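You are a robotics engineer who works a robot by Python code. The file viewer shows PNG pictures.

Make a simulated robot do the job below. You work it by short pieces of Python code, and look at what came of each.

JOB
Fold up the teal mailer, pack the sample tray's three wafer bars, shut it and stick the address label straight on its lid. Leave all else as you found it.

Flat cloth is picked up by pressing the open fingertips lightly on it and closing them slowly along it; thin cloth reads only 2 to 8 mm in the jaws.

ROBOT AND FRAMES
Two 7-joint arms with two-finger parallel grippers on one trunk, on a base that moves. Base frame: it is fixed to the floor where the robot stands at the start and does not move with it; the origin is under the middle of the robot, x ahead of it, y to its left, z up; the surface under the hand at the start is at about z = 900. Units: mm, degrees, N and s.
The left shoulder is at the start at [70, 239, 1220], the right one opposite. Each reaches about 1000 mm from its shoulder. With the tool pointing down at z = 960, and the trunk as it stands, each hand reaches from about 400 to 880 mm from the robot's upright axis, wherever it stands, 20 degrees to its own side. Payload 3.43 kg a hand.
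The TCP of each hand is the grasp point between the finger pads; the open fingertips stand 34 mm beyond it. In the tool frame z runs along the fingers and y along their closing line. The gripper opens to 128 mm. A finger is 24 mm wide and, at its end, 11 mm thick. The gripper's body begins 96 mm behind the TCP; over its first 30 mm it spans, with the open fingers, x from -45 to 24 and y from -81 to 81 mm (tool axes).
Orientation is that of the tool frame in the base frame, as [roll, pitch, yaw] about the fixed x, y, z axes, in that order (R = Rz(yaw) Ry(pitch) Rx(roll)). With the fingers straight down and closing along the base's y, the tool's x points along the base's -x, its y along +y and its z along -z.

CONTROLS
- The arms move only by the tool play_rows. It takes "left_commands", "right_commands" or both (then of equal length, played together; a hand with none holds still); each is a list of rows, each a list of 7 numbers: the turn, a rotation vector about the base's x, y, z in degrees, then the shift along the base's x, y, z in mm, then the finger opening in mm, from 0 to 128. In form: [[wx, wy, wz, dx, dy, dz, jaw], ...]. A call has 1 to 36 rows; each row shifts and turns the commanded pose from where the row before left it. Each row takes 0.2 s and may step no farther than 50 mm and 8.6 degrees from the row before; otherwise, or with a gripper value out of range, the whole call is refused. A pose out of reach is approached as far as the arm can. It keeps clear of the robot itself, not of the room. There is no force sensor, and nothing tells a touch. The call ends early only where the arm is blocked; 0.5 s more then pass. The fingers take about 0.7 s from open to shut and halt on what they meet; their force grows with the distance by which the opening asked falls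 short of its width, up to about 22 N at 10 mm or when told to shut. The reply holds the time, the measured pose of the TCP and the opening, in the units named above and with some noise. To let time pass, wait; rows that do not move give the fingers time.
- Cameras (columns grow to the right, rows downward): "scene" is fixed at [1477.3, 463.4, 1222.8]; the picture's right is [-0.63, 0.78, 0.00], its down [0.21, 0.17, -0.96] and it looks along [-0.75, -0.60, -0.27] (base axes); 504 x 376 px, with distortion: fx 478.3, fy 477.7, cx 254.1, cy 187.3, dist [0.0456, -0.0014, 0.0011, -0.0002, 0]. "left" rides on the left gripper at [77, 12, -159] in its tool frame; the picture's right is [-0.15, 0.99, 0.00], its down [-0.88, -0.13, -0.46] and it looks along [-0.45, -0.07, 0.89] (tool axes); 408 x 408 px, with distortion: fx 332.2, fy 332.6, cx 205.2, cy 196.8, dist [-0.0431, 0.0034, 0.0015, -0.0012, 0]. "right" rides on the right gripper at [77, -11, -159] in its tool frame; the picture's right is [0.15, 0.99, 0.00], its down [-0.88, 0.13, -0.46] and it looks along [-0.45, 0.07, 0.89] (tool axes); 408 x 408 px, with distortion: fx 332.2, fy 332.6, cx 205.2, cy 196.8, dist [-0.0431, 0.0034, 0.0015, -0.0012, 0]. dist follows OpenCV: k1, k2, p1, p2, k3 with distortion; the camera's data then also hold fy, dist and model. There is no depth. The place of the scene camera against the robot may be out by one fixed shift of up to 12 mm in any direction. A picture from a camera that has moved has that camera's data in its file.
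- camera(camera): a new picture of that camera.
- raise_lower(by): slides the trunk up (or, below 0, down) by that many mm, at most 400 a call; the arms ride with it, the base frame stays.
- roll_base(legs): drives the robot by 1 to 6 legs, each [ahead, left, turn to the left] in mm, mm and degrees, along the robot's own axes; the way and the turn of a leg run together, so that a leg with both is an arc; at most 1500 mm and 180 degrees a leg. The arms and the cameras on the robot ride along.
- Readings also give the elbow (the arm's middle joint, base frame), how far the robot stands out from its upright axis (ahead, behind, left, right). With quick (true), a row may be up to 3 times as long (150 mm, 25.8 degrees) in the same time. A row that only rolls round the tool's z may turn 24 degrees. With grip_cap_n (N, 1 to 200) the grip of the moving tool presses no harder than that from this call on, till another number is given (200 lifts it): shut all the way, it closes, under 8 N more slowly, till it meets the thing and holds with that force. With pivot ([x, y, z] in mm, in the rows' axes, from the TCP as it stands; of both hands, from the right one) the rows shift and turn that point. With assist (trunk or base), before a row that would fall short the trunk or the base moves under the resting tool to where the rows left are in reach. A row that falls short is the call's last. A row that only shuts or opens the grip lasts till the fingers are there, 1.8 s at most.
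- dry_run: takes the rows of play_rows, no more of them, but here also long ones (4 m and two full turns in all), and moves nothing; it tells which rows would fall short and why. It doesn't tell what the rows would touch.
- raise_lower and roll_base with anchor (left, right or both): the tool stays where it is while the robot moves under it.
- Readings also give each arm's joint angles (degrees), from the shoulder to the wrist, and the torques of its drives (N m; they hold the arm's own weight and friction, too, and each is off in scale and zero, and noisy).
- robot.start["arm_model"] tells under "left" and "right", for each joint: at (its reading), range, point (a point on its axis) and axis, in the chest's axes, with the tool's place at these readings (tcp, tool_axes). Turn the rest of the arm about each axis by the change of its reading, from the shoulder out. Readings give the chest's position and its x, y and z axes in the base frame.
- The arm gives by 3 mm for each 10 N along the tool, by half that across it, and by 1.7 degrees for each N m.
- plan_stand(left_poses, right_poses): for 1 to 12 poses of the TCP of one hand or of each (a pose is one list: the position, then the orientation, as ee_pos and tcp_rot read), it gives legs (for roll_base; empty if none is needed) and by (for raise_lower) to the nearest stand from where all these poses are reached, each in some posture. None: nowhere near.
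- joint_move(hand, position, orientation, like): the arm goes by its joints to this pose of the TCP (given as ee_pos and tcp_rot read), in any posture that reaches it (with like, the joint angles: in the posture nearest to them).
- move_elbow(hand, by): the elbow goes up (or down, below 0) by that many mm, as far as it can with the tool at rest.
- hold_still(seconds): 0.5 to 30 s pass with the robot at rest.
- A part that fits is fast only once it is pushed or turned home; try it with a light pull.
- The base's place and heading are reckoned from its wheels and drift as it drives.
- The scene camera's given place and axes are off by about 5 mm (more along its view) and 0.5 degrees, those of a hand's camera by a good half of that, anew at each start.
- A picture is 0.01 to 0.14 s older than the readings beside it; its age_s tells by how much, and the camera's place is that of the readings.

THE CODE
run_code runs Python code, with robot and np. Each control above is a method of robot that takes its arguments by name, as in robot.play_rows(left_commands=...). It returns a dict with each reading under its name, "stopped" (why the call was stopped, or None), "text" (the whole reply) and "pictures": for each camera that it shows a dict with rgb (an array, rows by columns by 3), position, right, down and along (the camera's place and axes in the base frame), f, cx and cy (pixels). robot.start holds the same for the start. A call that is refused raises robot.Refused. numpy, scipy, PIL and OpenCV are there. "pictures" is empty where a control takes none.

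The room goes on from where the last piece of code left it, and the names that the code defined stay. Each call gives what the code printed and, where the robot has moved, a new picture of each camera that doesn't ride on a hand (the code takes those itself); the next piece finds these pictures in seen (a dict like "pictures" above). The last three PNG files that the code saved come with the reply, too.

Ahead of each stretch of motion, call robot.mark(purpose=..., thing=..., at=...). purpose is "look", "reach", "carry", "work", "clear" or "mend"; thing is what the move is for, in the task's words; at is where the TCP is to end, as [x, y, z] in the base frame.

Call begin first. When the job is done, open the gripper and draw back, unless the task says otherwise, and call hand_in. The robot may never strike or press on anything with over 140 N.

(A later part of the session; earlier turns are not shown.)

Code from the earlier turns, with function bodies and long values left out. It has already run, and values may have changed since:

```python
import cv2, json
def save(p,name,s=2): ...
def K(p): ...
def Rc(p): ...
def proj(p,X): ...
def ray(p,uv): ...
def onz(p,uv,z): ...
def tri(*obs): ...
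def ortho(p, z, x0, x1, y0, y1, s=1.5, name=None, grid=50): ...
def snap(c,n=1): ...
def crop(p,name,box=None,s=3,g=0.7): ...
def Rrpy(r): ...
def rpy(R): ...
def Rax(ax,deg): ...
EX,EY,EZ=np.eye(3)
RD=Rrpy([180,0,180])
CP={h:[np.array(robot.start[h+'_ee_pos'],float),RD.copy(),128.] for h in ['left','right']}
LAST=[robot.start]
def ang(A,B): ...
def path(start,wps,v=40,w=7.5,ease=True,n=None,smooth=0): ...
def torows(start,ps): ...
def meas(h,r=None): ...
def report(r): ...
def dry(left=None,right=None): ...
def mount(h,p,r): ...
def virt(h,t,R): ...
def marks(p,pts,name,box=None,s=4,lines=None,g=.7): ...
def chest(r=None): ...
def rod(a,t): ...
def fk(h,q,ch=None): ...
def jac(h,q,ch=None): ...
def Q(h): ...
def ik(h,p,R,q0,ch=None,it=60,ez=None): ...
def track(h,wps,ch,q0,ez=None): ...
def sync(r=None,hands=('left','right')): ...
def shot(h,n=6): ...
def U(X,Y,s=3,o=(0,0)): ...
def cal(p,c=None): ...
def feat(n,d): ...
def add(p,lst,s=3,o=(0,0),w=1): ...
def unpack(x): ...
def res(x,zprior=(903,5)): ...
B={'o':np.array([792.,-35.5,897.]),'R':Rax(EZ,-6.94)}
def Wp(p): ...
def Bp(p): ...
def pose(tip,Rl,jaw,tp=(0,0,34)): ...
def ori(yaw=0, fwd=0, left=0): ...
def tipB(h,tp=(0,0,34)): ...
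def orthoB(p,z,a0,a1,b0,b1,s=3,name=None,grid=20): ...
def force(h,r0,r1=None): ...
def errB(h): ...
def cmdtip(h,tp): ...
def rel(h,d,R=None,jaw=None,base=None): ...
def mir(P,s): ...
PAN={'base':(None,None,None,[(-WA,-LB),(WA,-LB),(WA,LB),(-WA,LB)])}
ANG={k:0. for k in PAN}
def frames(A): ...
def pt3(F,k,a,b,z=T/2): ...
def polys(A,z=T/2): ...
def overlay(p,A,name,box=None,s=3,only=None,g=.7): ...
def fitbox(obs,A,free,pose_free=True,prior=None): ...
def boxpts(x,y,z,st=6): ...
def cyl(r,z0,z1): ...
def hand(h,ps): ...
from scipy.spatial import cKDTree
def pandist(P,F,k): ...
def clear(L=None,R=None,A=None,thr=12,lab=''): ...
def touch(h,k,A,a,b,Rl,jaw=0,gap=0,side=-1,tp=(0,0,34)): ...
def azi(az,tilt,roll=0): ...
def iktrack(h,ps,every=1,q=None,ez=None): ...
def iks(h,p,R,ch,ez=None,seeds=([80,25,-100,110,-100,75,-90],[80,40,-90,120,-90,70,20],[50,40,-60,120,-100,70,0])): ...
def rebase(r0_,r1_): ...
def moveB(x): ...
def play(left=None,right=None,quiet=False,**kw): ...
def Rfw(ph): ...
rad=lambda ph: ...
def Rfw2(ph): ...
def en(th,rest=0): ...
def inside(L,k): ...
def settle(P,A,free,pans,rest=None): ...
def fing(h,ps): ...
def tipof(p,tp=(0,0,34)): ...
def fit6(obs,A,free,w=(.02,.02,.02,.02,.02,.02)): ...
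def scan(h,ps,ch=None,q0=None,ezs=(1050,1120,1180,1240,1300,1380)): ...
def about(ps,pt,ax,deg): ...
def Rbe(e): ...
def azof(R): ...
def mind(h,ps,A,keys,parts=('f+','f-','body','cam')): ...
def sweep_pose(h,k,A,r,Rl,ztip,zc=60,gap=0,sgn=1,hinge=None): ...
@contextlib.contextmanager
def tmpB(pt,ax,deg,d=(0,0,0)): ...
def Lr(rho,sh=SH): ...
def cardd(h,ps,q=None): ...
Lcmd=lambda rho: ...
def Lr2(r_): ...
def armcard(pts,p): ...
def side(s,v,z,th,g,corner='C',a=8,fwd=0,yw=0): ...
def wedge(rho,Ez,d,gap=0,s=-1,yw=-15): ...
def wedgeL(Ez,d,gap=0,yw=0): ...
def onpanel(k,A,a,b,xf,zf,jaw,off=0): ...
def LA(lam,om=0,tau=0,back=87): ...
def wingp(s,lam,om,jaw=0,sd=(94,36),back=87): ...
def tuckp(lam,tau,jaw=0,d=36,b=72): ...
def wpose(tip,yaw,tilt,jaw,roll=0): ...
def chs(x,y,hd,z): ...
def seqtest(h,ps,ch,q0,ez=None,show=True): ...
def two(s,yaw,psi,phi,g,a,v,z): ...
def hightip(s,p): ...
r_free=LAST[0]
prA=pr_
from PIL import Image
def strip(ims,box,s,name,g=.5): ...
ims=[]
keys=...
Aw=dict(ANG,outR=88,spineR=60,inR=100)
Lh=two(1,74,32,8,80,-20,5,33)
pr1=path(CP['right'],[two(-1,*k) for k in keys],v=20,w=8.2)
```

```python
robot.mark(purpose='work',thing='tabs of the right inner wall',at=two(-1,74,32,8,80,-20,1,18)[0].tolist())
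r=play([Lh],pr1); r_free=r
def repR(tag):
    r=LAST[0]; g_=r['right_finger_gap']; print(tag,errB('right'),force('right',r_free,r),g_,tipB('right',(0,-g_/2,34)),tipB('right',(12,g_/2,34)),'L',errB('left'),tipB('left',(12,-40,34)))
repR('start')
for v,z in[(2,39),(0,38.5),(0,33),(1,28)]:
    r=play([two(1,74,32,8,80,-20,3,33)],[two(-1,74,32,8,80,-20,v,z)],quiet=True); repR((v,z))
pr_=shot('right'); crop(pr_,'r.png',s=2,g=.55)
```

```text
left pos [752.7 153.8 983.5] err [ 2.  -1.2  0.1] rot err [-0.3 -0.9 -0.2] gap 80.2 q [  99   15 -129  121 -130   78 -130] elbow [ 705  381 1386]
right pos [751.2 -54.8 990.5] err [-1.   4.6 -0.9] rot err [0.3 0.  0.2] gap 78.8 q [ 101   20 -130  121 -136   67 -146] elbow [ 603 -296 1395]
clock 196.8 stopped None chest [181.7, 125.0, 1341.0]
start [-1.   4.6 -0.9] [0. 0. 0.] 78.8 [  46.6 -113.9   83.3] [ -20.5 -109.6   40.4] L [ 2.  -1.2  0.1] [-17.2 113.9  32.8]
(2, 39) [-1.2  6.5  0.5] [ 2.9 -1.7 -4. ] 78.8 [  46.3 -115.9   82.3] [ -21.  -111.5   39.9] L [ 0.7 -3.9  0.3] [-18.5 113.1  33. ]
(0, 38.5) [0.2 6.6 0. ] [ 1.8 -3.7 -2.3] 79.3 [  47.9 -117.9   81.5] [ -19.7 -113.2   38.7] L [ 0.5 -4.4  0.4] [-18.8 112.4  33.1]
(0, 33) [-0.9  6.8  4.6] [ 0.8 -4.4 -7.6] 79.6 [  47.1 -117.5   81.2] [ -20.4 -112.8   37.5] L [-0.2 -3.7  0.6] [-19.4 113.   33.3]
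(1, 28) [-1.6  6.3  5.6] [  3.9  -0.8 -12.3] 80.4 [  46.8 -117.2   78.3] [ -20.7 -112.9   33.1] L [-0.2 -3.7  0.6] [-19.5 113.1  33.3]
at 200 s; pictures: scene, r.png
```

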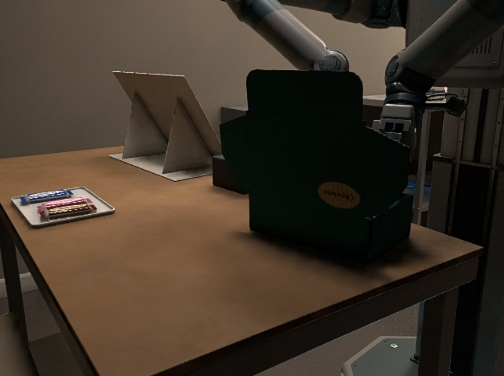

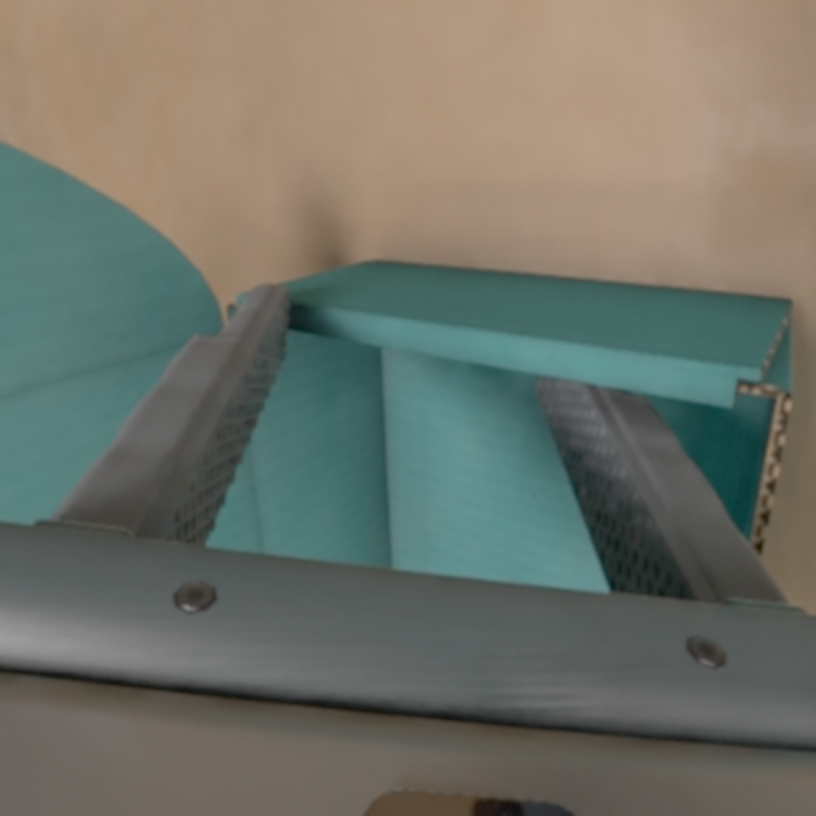

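```python
for v,z in[(1,22),(1,16)]:
    r=play(None,[two(-1,74,32,8,80,-20,v,z)]*2,quiet=True); repR((v,z))
r=play(None,[two(-1,74,32,8,80,-20,4,29)],quiet=True); repR('ease')
robot.mark(purpose='clear',thing='side walls of the mailer',at=two(-1,66,32,8,80,-19,20,43)[0].tolist())
r=play([two(1,74,32,8,80,-20,8,38),two(1,69,32,8,80,-19,16,41),two(1,64,32,8,80,-18,24,44)],[two(-1,74,32,8,80,-20,7,38),two(-1,69,32,8,80,-19,15,41),two(-1,64,32,8,80,-18,23,44)])
pl_=shot('left'); pr_=shot('right'); ps_=shot('scene')
crop(pl_,'l.png',s=2,g=.55); crop(pr_,'r.png',s=2,g=.55); overlay(ps_,ANG,'s.png',box=(200,40,504,310),s=3)
```

```text
(1, 22) [-2.3  4.5 11.6] [  2.7  -0.5 -18.4] 80.9 [  46.3 -119.    79.2] [ -20.9 -114.7   32.8] L [-0.2 -3.7  0.6] [-19.5 113.1  33.3]
(1, 16) [-1.7  6.1 15.1] [  8.    0.7 -28.1] 82.1 [  47.5 -117.6   78.3] [ -19.5 -113.3   29.6] L [-0.6 -3.8  2. ] [-19.7 112.8  34.6]
ease [-0.3  1.7  4.5] [  3.2   0.7 -11.2] 80.9 [  48.4 -118.8   79.2] [ -18.8 -114.8   32.7] L [-0.2 -3.9  2.2] [-19.6 112.8  34.9]
left pos [754.2 142.1 993. ] err [ 1.9 -1.1 -2.1] rot err [ 0.  -0.3 -0. ] gap 79.7 q [  98   15 -126  120 -128   80 -122] elbow [ 702  386 1382]
right pos [752.6 -49.3 991.6] err [-1.1  0.3 -3.5] rot err [-0.3  0.2  0.3] gap 79.4 q [  99   21 -127  120 -135   70 -138] elbow [ 605 -301 1383]
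clock 203.8 stopped None chest [183.3, 124.6, 1340.5]
at 204 s; pictures: scene, l.png, r.png, s.png
```

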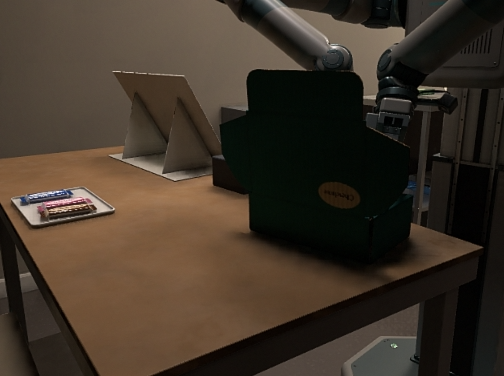

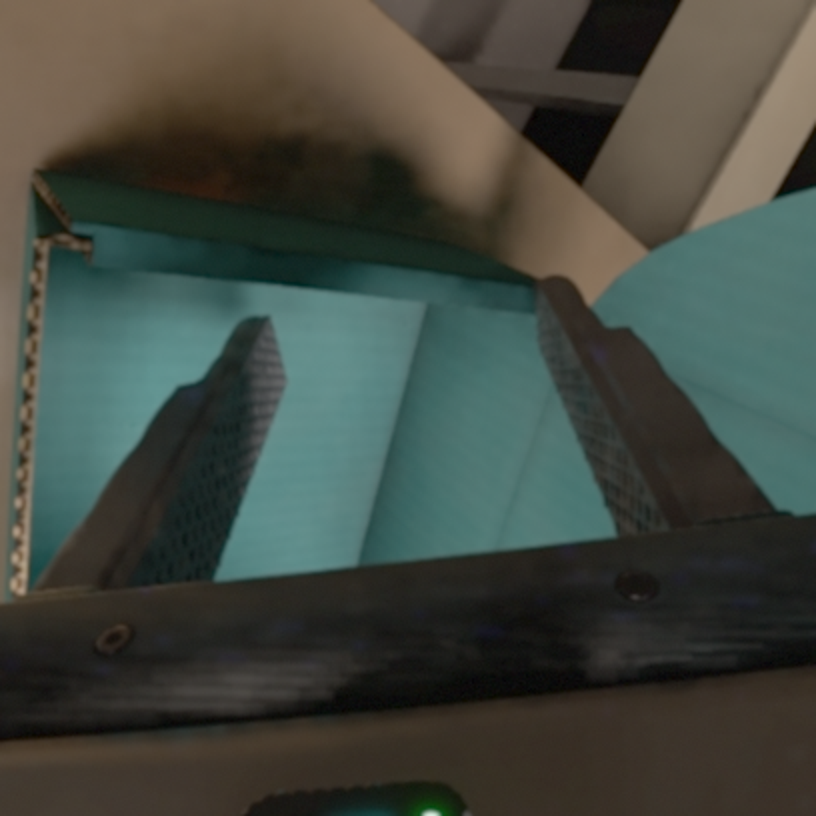

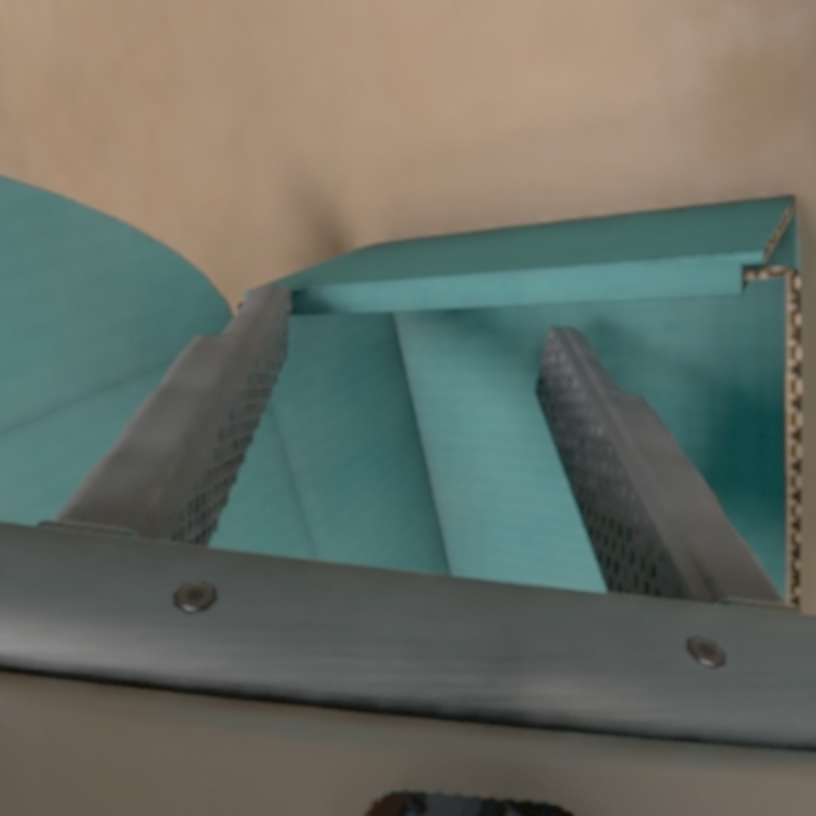

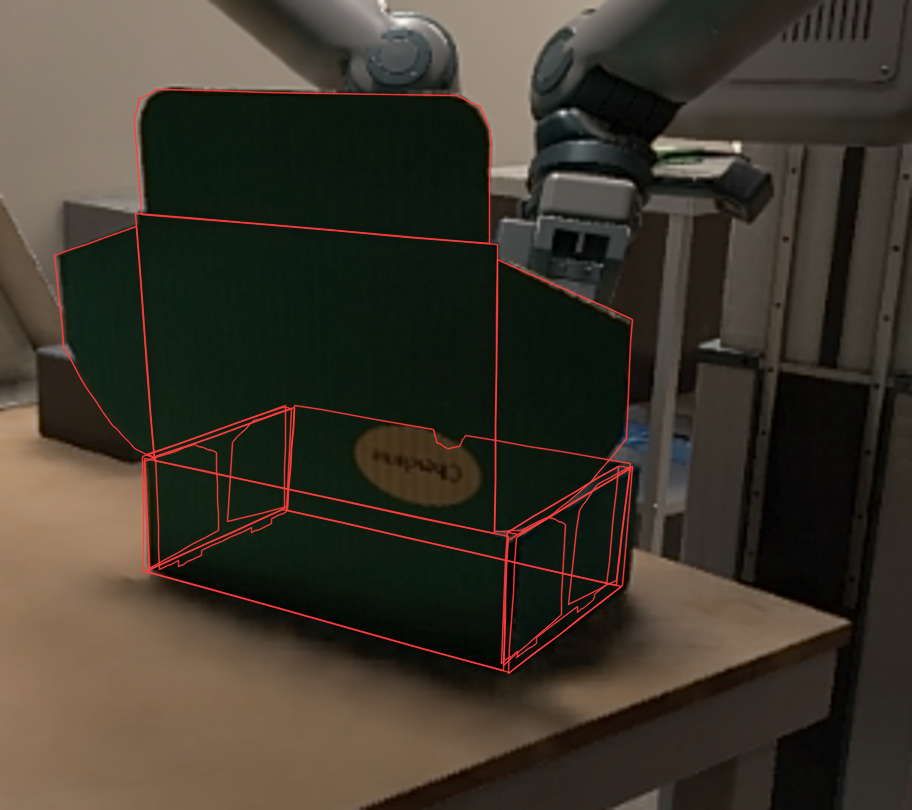

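```python
ANG.update(back=87,lid=-2,front=85,wingL=0)
for st in[(230,45,-2,1341),(230,45,-2,1400)]:
    ch=chs(*st); print(st)
    seqtest('right',[wpose((880,-330,1050),-20,15,60),wpose((995,-403,905),-20,15,60),wpose((963,-535,905),-20,15,60),wpose((963,-535,905),-110,0,60),pose((0,0,6),ori(0,15),60),pose((0,65,6),ori(0,15),60)],ch,[95,40,-120,100,-100,55,-110])
print('stand 2')
for st in[(150,50,-2,1400),(150,50,-2,1341)]:
    ch=chs(*st); print(st)
    for h,s in(('right',-1),('left',1)):
        print(' wing',h); seqtest(h,[pose((10,s*117,130),ori(s*45,0),20),wingp(s,92,0),wingp(s,88,98),wingp(s,60,98),wingp(s,45,94)],ch,[100,24,-120,100,-88,60,-60])
```

```text
(230, 45, -2, 1341)
  e0 c199 z1414 [107, 50, -120, 103, -98, 66, -107]
  e0 c122 z1310 [87, 39, -116, 65, -92, 53, -132]
  e0 c103 z1301 [84, 49, -113, 58, -87, 52, -150]
  e0 c91 z1258 [79, 32, -107, 18, -71, 74, -87]
  e0 c242 z1318 [89, 9, -118, 111, -118, 69, -71]
  e0 c279 z1308 [87, 1, -115, 104, -115, 70, -71]
(230, 45, -2, 1400)
  e0 c214 z1445 [101, 49, -121, 102, -103, 61, -105]
  e0 c140 z1331 [81, 37, -116, 59, -92, 48, -134]
  e0 c119 z1322 [78, 45, -112, 52, -85, 48, -153]
  e15 c116 z1269 [74, 33, -104, 22, -72, 68, -85]
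  e0 c255 z1330 [82, 8, -120, 106, -123, 67, -71]
  e0 c292 z1319 [81, 1, -118, 99, -121, 69, -72]
stand 2
(150, 50, -2, 1400)
 wing right
  e0 c285 z1446 [98, 21, -119, 94, -83, 64, -68]
  e0 c298 z1451 [99, 19, -117, 77, -74, 71, -40]
  e0 c337 z1490 [105, 17, -124, 90, -76, 61, 71]
  e0 c322 z1495 [106, 17, -133, 120, -131, 58, 125]
  e0 c278 z1429 [97, 16, -136, 127, -156, 77, 137]
 wing left
  e0 c613 z1449 [99, 27, -120, 98, -85, 63, -64]
  e0 c661 z1455 [100, 25, -118, 82, -75, 70, -37]
  e0 c607 z1489 [105, 23, -124, 94, -79, 61, 75]
  e0 c587 z1482 [105, 23, -132, 123, -132, 63, 127]
  e0 c582 z1418 [96, 21, -136, 129, -156, 81, 138]
(150, 50, -2, 1341)
 wing right
  e0 c265 z1423 [103, 22, -117, 96, -79, 67, -69]
  e0 c279 z1430 [104, 20, -116, 77, -70, 74, -41]
  e0 c330 z1480 [112, 17, -125, 91, -69, 62, 68]
  e0 c335 z1509 [116, 15, -136, 122, -123, 53, 125]
  e0 c294 z1446 [107, 14, -138, 131, -149, 74, 140]
 wing left
  e0 c613 z1426 [104, 28, -118, 100, -80, 67, -65]
  e0 c661 z1433 [105, 26, -117, 83, -71, 73, -37]
  e0 c607 z1478 [112, 23, -125, 95, -72, 63, 72]
  e0 c587 z1494 [115, 21, -135, 125, -124, 58, 126]
  e0 c582 z1433 [106, 19, -137, 134, -149, 78, 140]
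at 204 s; pictures: none, as the robot has not moved
```

```python
cl,cr=CP['left'],CP['right']
upL=[cl[0]-cl[1][:,2]*72,cl[1],70.]; upR=[cr[0]-cr[1][:,2]*72,cr[1],70.]
parkL=pose((-45,255,165),Rax(EX,-30)@Rax(EY,-12)@RD,25)
goR=wpose((775,-265,1050),-20,15,64)
pl1=path(cl,[upL,parkL],v=45,w=8.2,smooth=1); pr1=path(cr,[upR,pose((-15,-200,140),Rax(EY,-24)@Rax(EZ,25)@RD,64),goR],v=45,w=8.2,smooth=1)
n=max(len(pl1),len(pr1)); print(len(pl1),len(pr1))
for i in range(0,n): clear(pl1[min(i,len(pl1)-1)],pr1[min(i,len(pr1)-1)],ANG,10,str(i))
cardd('right',pr1[::2]); d_=dry(pl1,pr1)
```

```text
14 14
0 hands:32
1 hands:33
2 hands:60
3 hands:88
4 hands:121
5 hands:158
6 hands:196
7 hands:236
8 hands:273
9 hands:313
10 hands:355
11 hands:396
12 hands:435
13 hands:462
[(261, 296), (271, 284), (248, 247), (231, 215), (220, 185), (211, 156), (202, 134)] [ 701. -230. 1309.]
every row is in reach
at 204 s; pictures: scene
```

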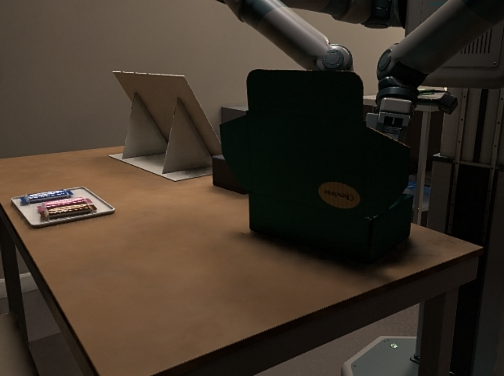

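```python
robot.mark(purpose='reach',thing='wafer bars on the sample tray',at=goR[0].tolist())
r=play(pl1,pr1)
pl_=shot('left',12); pr_=shot('right'); ps_=shot('scene')
overlay(pl_,ANG,'l.png',s=2); crop(pl_,'l2.png',box=(0,60,200,300),s=4,g=.55); crop(pr_,'r.png',s=2)
```

```text
left pos [ 699.5  321.  1090.4] err [-0.5  2.4 -3.4] rot err [ 0.2 -0.1  0.3] gap 24.8 q [  98   72 -108  132  -96   49 -108] elbow [ 487  728 1352]
right pos [ 764.8 -258.3 1082.1] err [-1.9  3.7 -0.7] rot err [-0.3  0.2  0.4] gap 63.5 q [ 105   50 -116  109 -100   69 -106] elbow [ 467 -463 1403]
clock 207.5 stopped None chest [182.2, 125.5, 1336.8]
at 208 s; pictures: scene, l.png, l2.png, r.png
```

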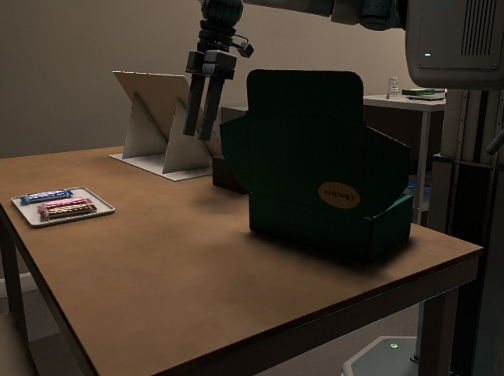

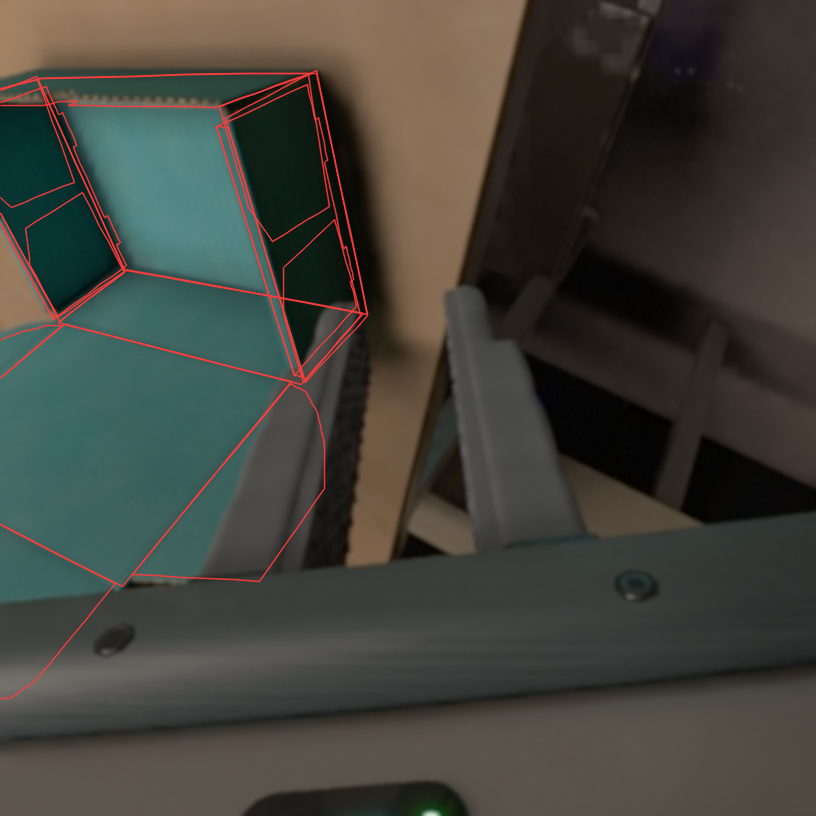

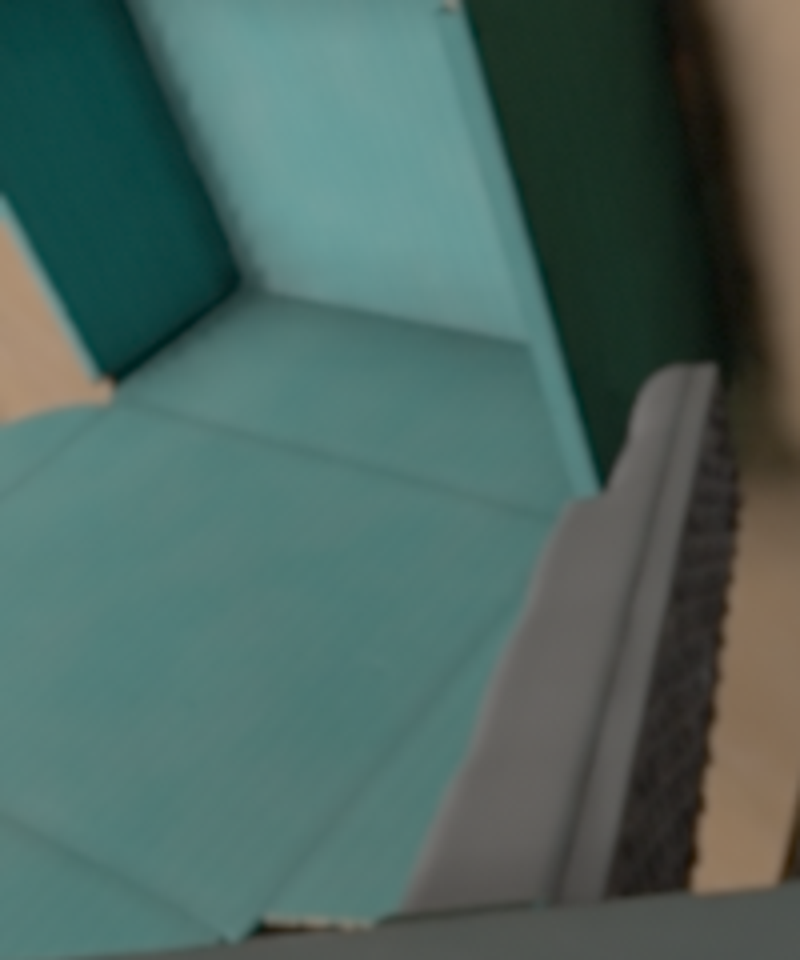

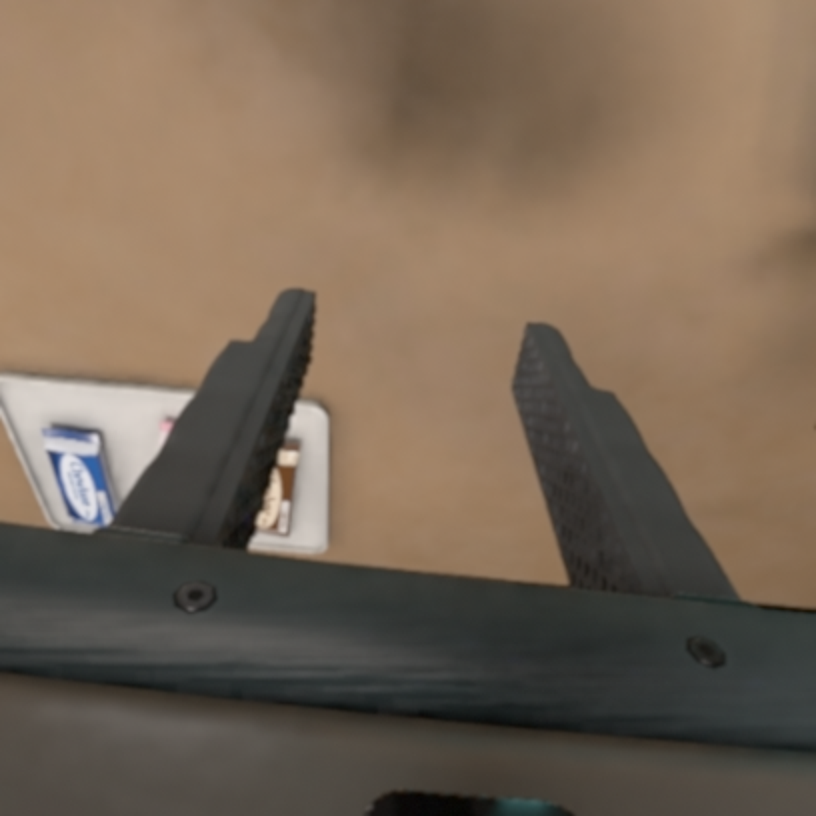

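```python
pr0=pr_; r0=LAST[0]
robot.mark(purpose='reach',thing='wafer bars on the sample tray',at=[852,-288,1082])
r=robot.roll_base(legs=[[66,-76,5]]); LAST[0]=r; rebase(r0,r); report(r); print(r['robot x, y, heading'],r['stopped'])
pl_=shot('left'); pr_=shot('right'); ps_=shot('scene')
overlay(pl_,ANG,'l.png',s=2); crop(pr_,'r.png',s=2); crop(ps_,'s.png',s=2)
```

```text
left pos [ 741.7  283.5 1091.8] err [-1.1  4.8 -2. ] rot err [ 0.3 -0.1  0.4] gap 24.8 q [  98   72 -108  132  -96   49 -108] elbow [ 494  674 1350]
right pos [ 855.9 -289.  1081.3] err [-2.9  5.  -1.5] rot err [-0.3  0.1  0.6] gap 63.5 q [ 105   50 -116  109 -100   69 -106] elbow [ 578 -520 1402]
clock 209.6 stopped None chest [242.3, 44.7, 1337.0]
[235.0, 44.4, -2.2] None
at 210 s; pictures: scene, l.png, r.png, s.png
```

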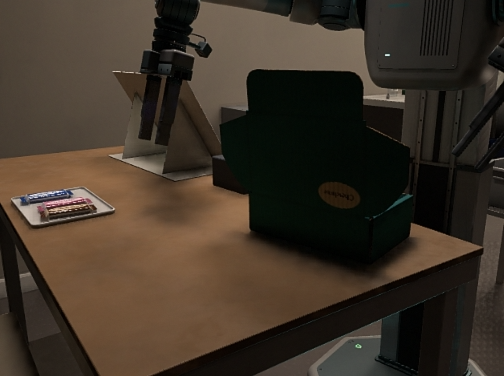

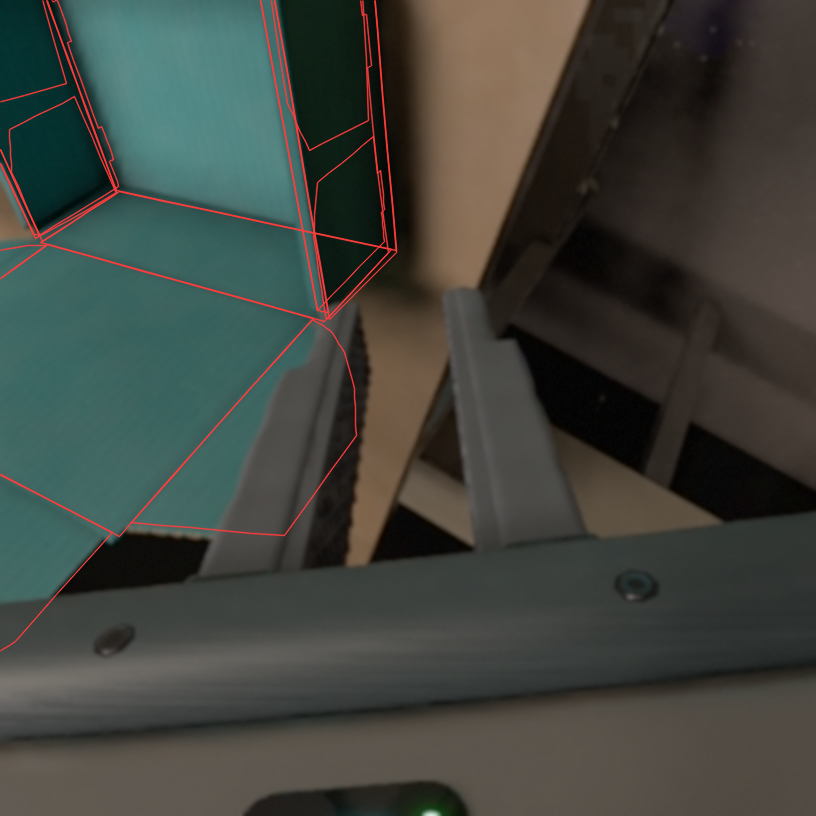

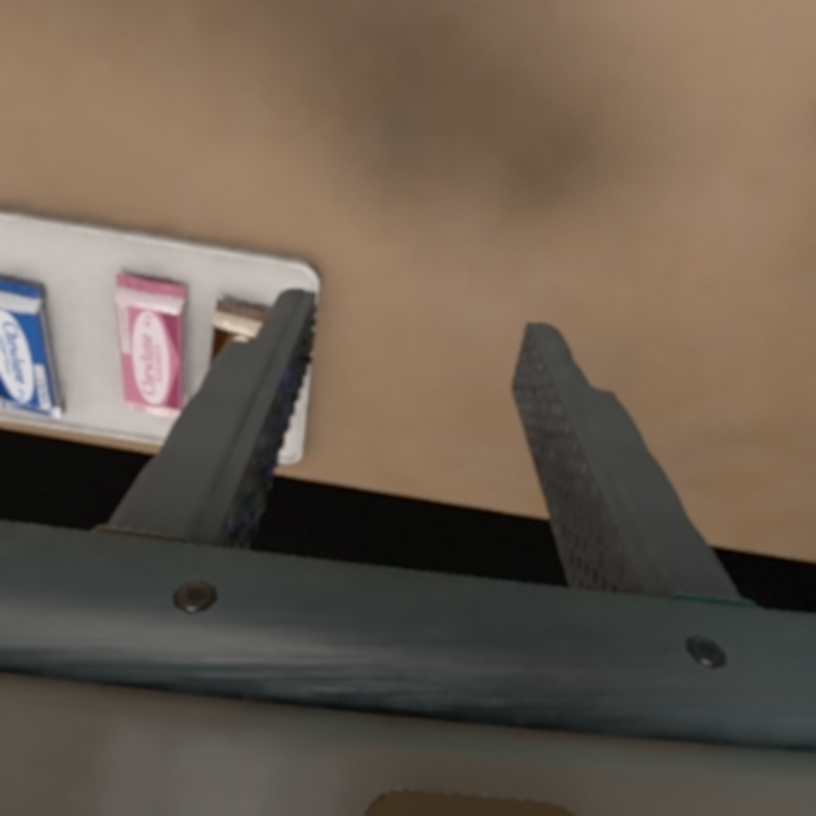

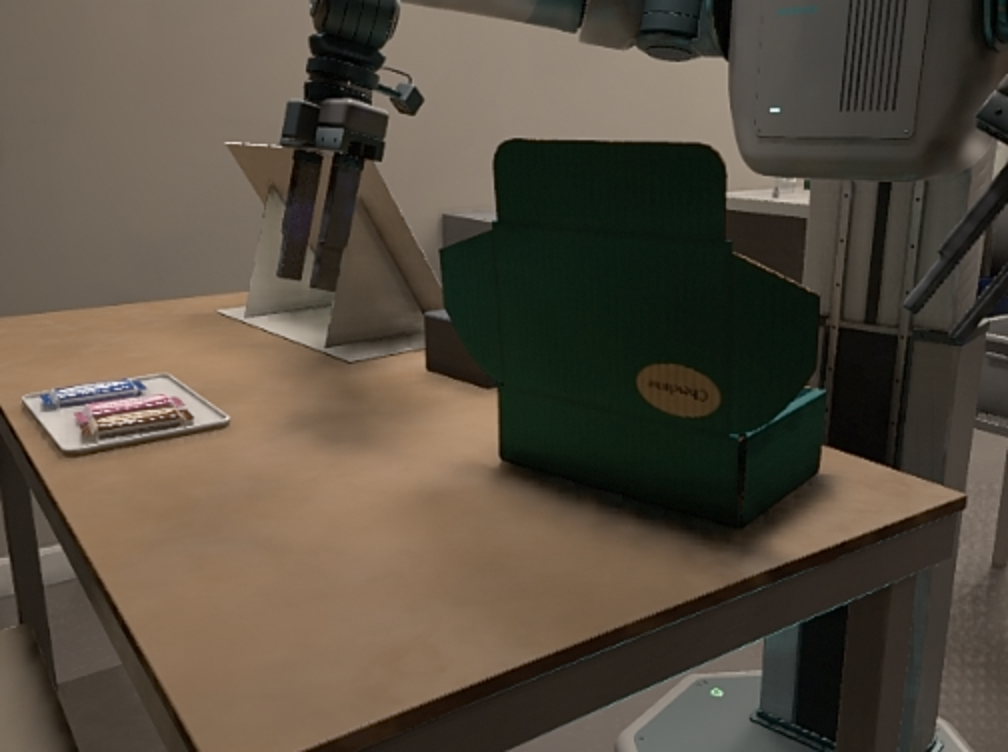

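```python
crop(pr_,'r.png',box=(0,100,170,240),s=6,g=1.1)
a=ortho(cal(pr_),912,890,1090,-590,-340,3,'o.png',25); a=ortho(cal(pr0),912,890,1090,-590,-340,3,'o2.png',25)
```

```text
at 210 s; pictures: r.png, o.png, o2.png
```

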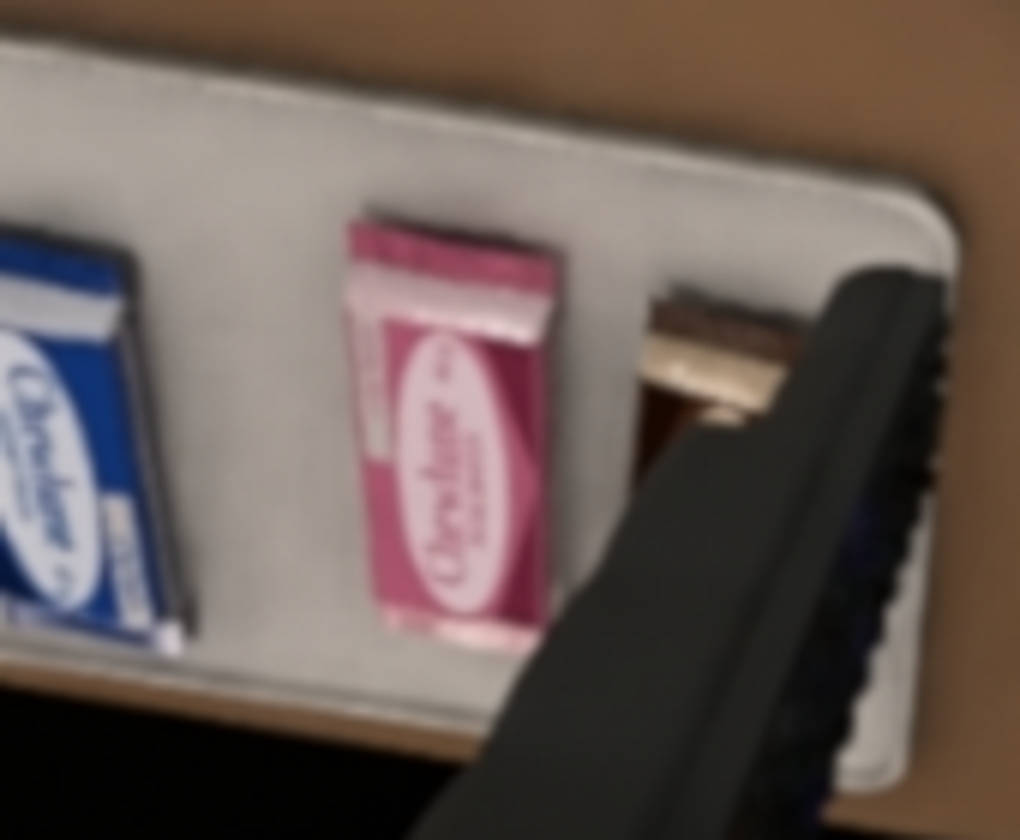

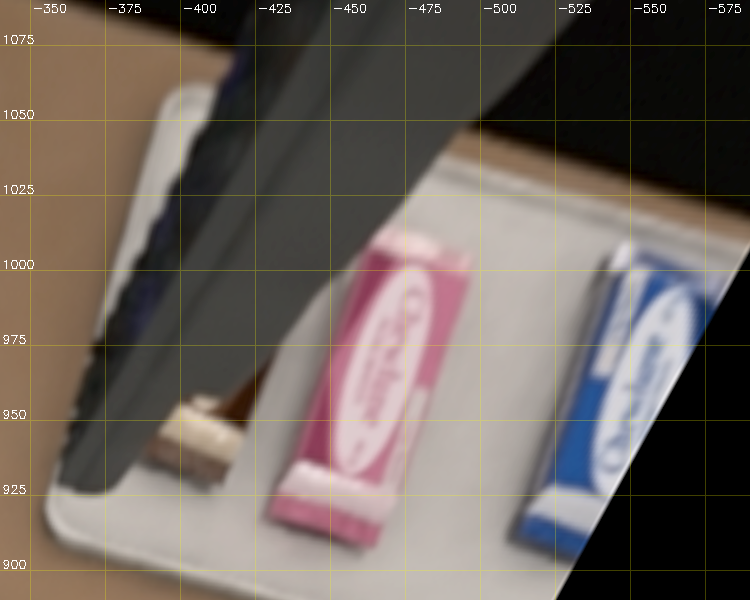

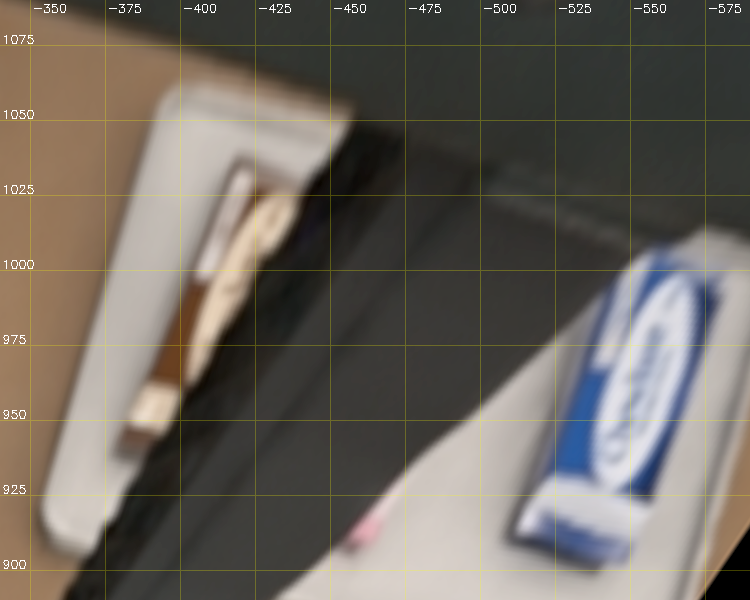

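```python
def bar_pose(c,z,yaw,jaw,tilt=12): 
    R=azi(yaw,tilt,0); tip=np.array([c[0],c[1],912.])+R[:,2]*((z-912)/R[2,2]); return [tip-R[:,2]*34,R,float(jaw)]
p=bar_pose((983,-413),965,-19,52)
pr1=path(CP['right'],[p],v=42); cardd('right',pr1[::2]+[bar_pose((983,-413),906,-19,52)])
robot.mark(purpose='reach',thing='brown wafer bar',at=bar_pose((983,-413),906,-19,52)[0].tolist())
r=play(None,pr1)
pr_=shot('right'); prB=pr_; crop(pr_,'r.png',s=2,g=1); ortho(cal(pr_),912,890,1090,-590,-340,3,'o.png',25); ortho(cal(pr_),921,890,1090,-590,-340,3,'o2.png',25)
```

```text
[(187, 161), (169, 160), (154, 181), (116, 211)] [ 931. -395. 1170.]
left pos [ 742.2  281.8 1091.4] err [-0.6  3.1 -2.4] rot err [ 0.3 -0.1  0.4] gap 24.8 q [  98   72 -108  132  -96   49 -108] elbow [ 495  668 1352]
right pos [ 964.2 -401.7  996.7] err [-1.5  5.3 -1.6] rot err [0.  0.3 0.5] gap 51.7 q [  93   45 -113   74  -91   62 -132] elbow [ 613 -491 1343]
clock 211.3 stopped None chest [242.6, 42.8, 1337.0]
at 211 s; pictures: scene, r.png, o.png, o2.png
```

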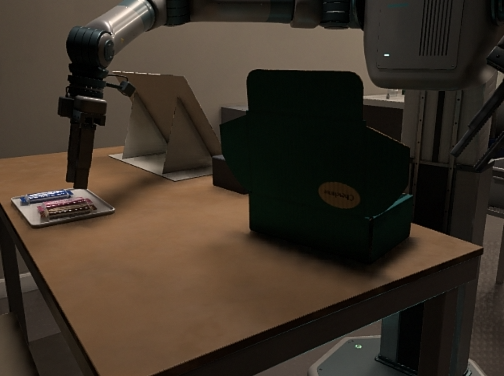

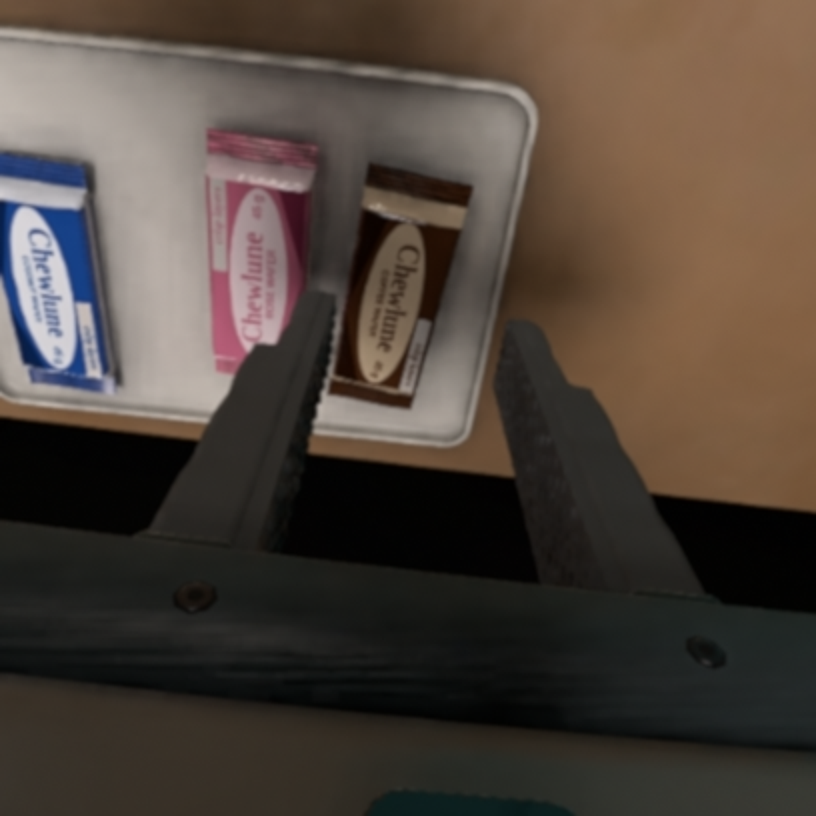

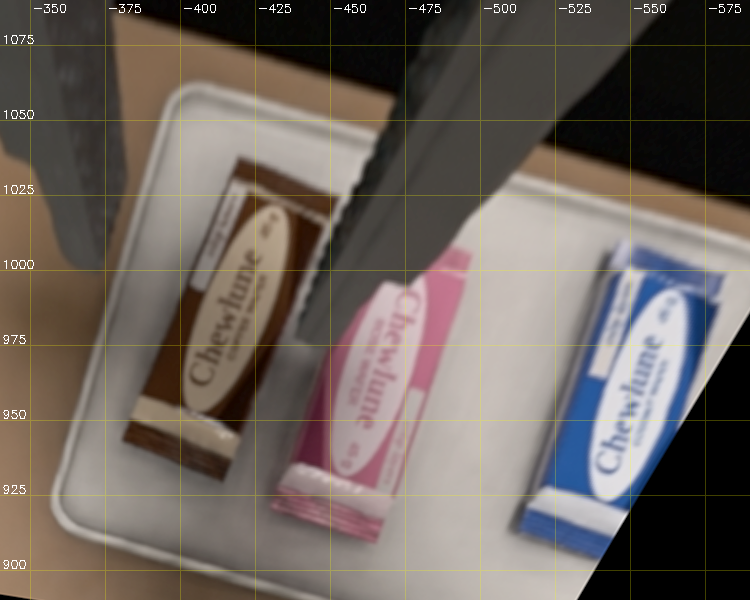

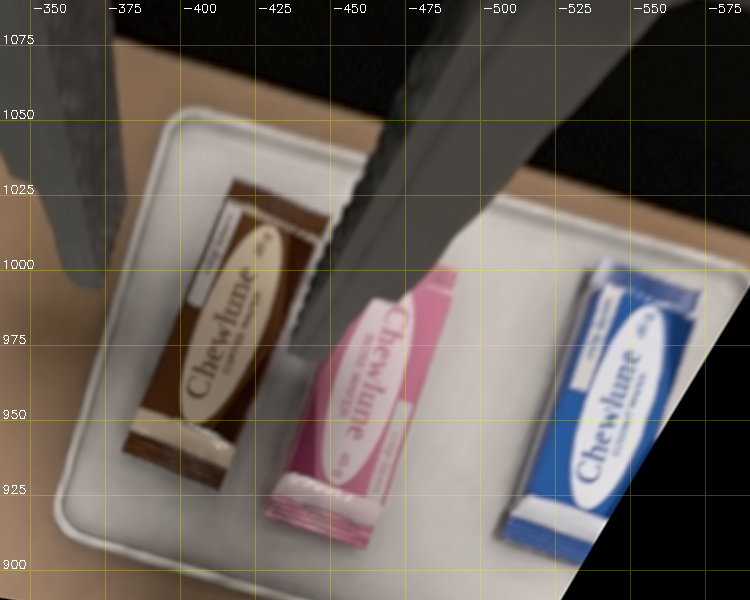

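```python
obs=[(pl_,'outL',78,194.5,U(322,319,2)),(pl_,'outR',78,-194.5,U(30,233,2)),(pl_,'base',75.3,-112,U(114,189,2)),(pl_,'outL',78,120.3,U(390,252,2)),(pl_,'lid',299.3,109.5,U(111,543,2))]
x=fit6(obs,ANG,['lid'],w=(.02,.02,2,2,2,1))
DRIFT=B['R']@np.array([x[0],x[1],0]); print(DRIFT)
moveB([x[0],x[1],0])
sync(LAST[0],('right',))
def along(c,yaw,dl,dn): u=np.array([np.cos(np.radians(yaw)),np.sin(np.radians(yaw))]); return np.array(c)+u*dl+np.array([-u[1],u[0]])*dn
c=along((983.5,-416.5),-22,-8,1.5)
pr1=[bar_pose(c,950,-21,48),bar_pose(c,935,-21,44),bar_pose(c,926,-21,44)]
r=play(None,pr1); pr_=shot('right'); crop(pr_,'r.png',box=(100,60,310,270),s=4,g=.8); overlay(pl_,ANG,'l.png',s=2)
```

```text
shift [-0.7 -3.2  0.4] rpy [ 0.3 -0.4 -0.6] {'lid': -4.7} res [-0.9 -0.3 -0.5  0.5  1.8 -0.8 -0.7  0.7  1.1 -1. ]
[-0.7 -3.2  0. ]
B [753.4  44.1 900. ] 0.41
left pos [ 742.3  281.8 1091.4] err [-0.5  3.1 -2.4] rot err [ 0.3 -0.1  0.4] gap 24.8 q [  99   72 -108  132  -96   49 -108] elbow [ 493  668 1347]
right pos [ 966.8 -407.3  959.4] err [-0.5  1.2  0.1] rot err [-0.2 -0.3 -0. ] gap 44.2 q [  91   43 -116   72  -92   58 -130] elbow [ 617 -488 1326]
clock 212.6 stopped None chest [242.7, 43.0, 1336.6]
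at 213 s; pictures: scene, r.png, l.png
```

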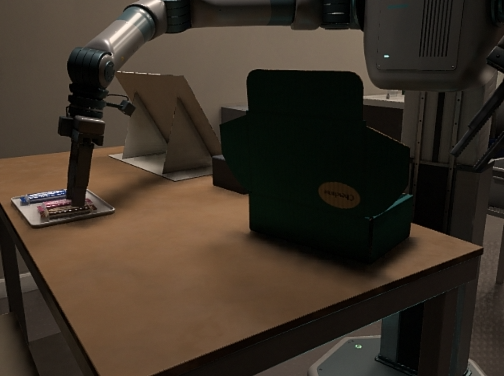

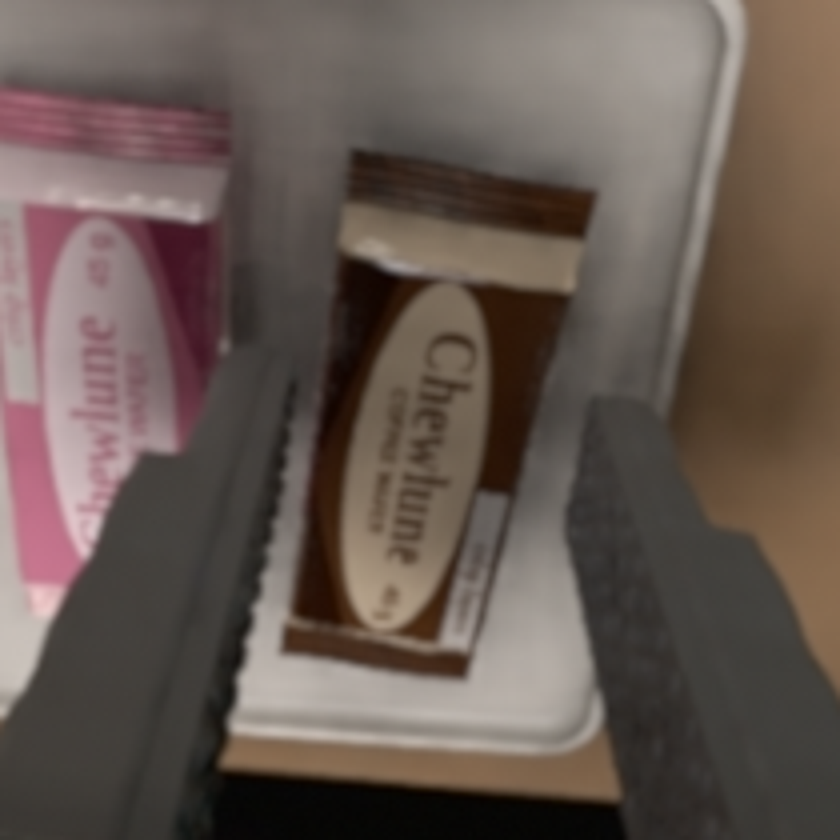

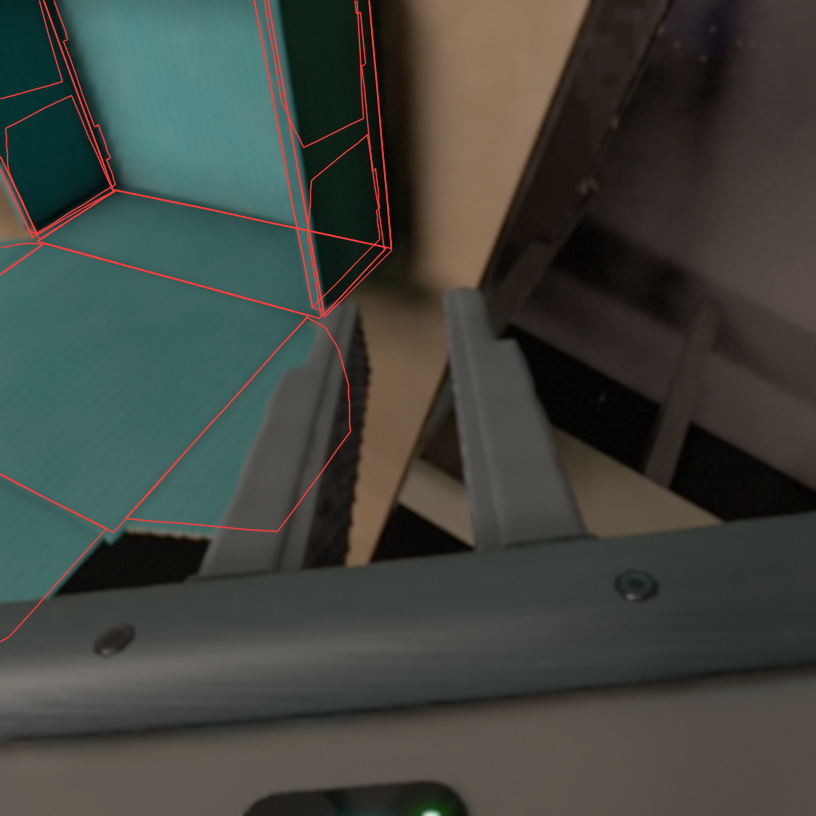

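```python
g0=bar_pose(c,907.5,-21,44); gc=bar_pose(along(c,-21,0,-1.5),907.5,-21,0)
r=play(None,[bar_pose(c,915,-21,44),g0],quiet=True); print(meas('right')[0]-CP['right'][0])
r=play(None,[gc],grip_cap_n=9)
def carry_to_box(cur,b_,dl=-8):
    Rb=ori(0,12); a_=8+dl
    up=[cur[0]+[-8,3,55],cur[1],0]
    wp=[up,pose((120,-330,125),ori(-14,12),0),pose((a_+5,-205,122),ori(-5,12),0),pose((a_-3,b_-25 if b_>-40 else b_-30,108),Rb,0),pose((a_-3,b_,75),Rb,0),pose((a_,b_,30),Rb,0)]
    return path(cur,wp,v=46,w=8,smooth=1)+[pose((a_,b_,14),Rb,0),pose((a_,b_,7.5),Rb,0)]
pc_=carry_to_box(CP['right'],56)
def barpts(p,dl=-8):
    return Bp(boxpts((-52+dl,52+dl),(-18,18),(20,38),6)@(p[1]@Rax(EY,-12)).T*1+p[0]+p[1][:,2]*0)
F=frames(ANG)
for p in pc_: 
    P=tipof(p)+boxpts((-44,60),(-18,18),(-4,14),6)
    print(np.round(tipof(p)),'bar %.0f'%min(pandist(P,F,k) for k in PAN if k!='base'),end=' '); clear(CP['left'],[p[0],p[1],36],ANG,15)
cardd('right',pc_[::3])
```

```text
[0.1 0.4 0.7]
left pos [ 742.5  281.8 1091.2] err [-0.3  3.1 -2.6] rot err [ 0.3 -0.1  0.4] gap 24.8 q [  99   72 -108  132  -96   49 -108] elbow [ 493  668 1347]
right pos [ 970.8 -410.1  941.7] err [0.4 1.2 0.9] rot err [-0.3 -0.2 -0. ] gap 36.6 q [  88   42 -115   69  -91   56 -132] elbow [ 621 -480 1310]
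clock 214.6 stopped None chest [242.9, 43.0, 1336.6]
[ 215. -456.   33.] bar 291  hands:586
[ 203. -442.   62.] bar 267  hands:572
[ 181. -414.   84.] bar 231  hands:544
[ 157. -380.  100.] bar 191  hands:508
[ 131. -346.  115.] bar 154  hands:474
[ 104. -313.  122.] bar 121  hands:439
[  74. -280.  124.] bar 88  hands:402
[  44. -247.  123.] bar 55  hands:367
[  19. -212.  122.] bar 21  hands:333
[   6. -172.  120.] bar 17  hands:295
[   2. -128.  117.] bar 20  hands:252
[  1. -83. 115.] bar 21  hands:208
[ -1. -39. 112.] bar 23  hands:164
[ -2.   4. 106.] bar 23  hands:123
[-2. 37. 87.] bar 22  hands:89
[-1. 53. 57.] bar 19  hands:64
[-0. 56. 30.] bar 17  hands:59
[-0. 56. 14.] bar 16  r.f+-base:9 r.f+-table:12 r.f--base:9 r.f--table:12 hands:59
[-0. 56.  7.] bar 15  r.f+-base:3 r.f+-table:5 r.f--base:3 r.f--table:5 hands:59
[(134, 194), (166, 162), (181, 173), (206, 235), (254, 363), (287, 452), (274, 455)] [ 697.  100. 1172.]
at 215 s; pictures: scene
```

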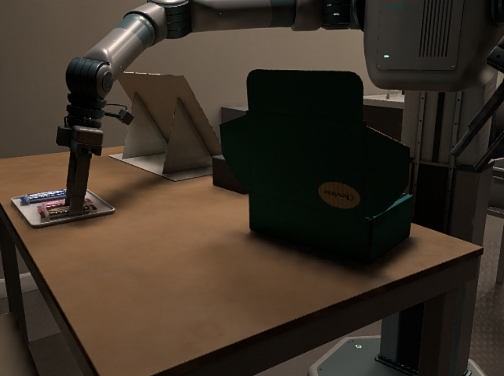

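```python
def carry_to_box(cur,b_,dl=-8):
    Rb=ori(0,12); a_=8+dl
    up=[cur[0]+[-8,3,55],cur[1],0]
    wp=[up,pose((110,-335,125),ori(-14,12),0),pose((a_-6,-210,120),ori(-5,12),0),pose((a_-6,b_-28,110),Rb,0),pose((a_-3,b_,78),Rb,0),pose((a_,b_,32),Rb,0)]
    return path(cur,wp,v=46,w=8,smooth=1)
pc_=carry_to_box(CP['right'],56)
robot.mark(purpose='carry',thing='brown wafer bar',at=pose((0,56,8),ori(0,12),0)[0].tolist())
r=play(None,pc_)
pr_=shot('right'); pl_=shot('left'); overlay(pr_,ANG,'r.png',s=2); crop(pl_,'l.png',s=2); print(tipB('right'))
```

```text
left pos [ 741.6  283.  1090.5] err [-1.2  4.3 -3.3] rot err [ 0.3 -0.1  0.4] gap 24.8 q [  99   72 -108  132  -96   49 -108] elbow [ 494  670 1351]
right pos [749.5  97.1 965.2] err [ 3.6 -3.  -0.1] rot err [-0.2 -0.1 -0.1] gap 36.5 q [  90    4 -112  107 -110   72  -74] elbow [ 727 -215 1324]
clock 219.2 stopped None chest [243.1, 45.4, 1334.7]
[ 3.7 52.9 32. ]
at 219 s; pictures: scene, r.png, l.png
```

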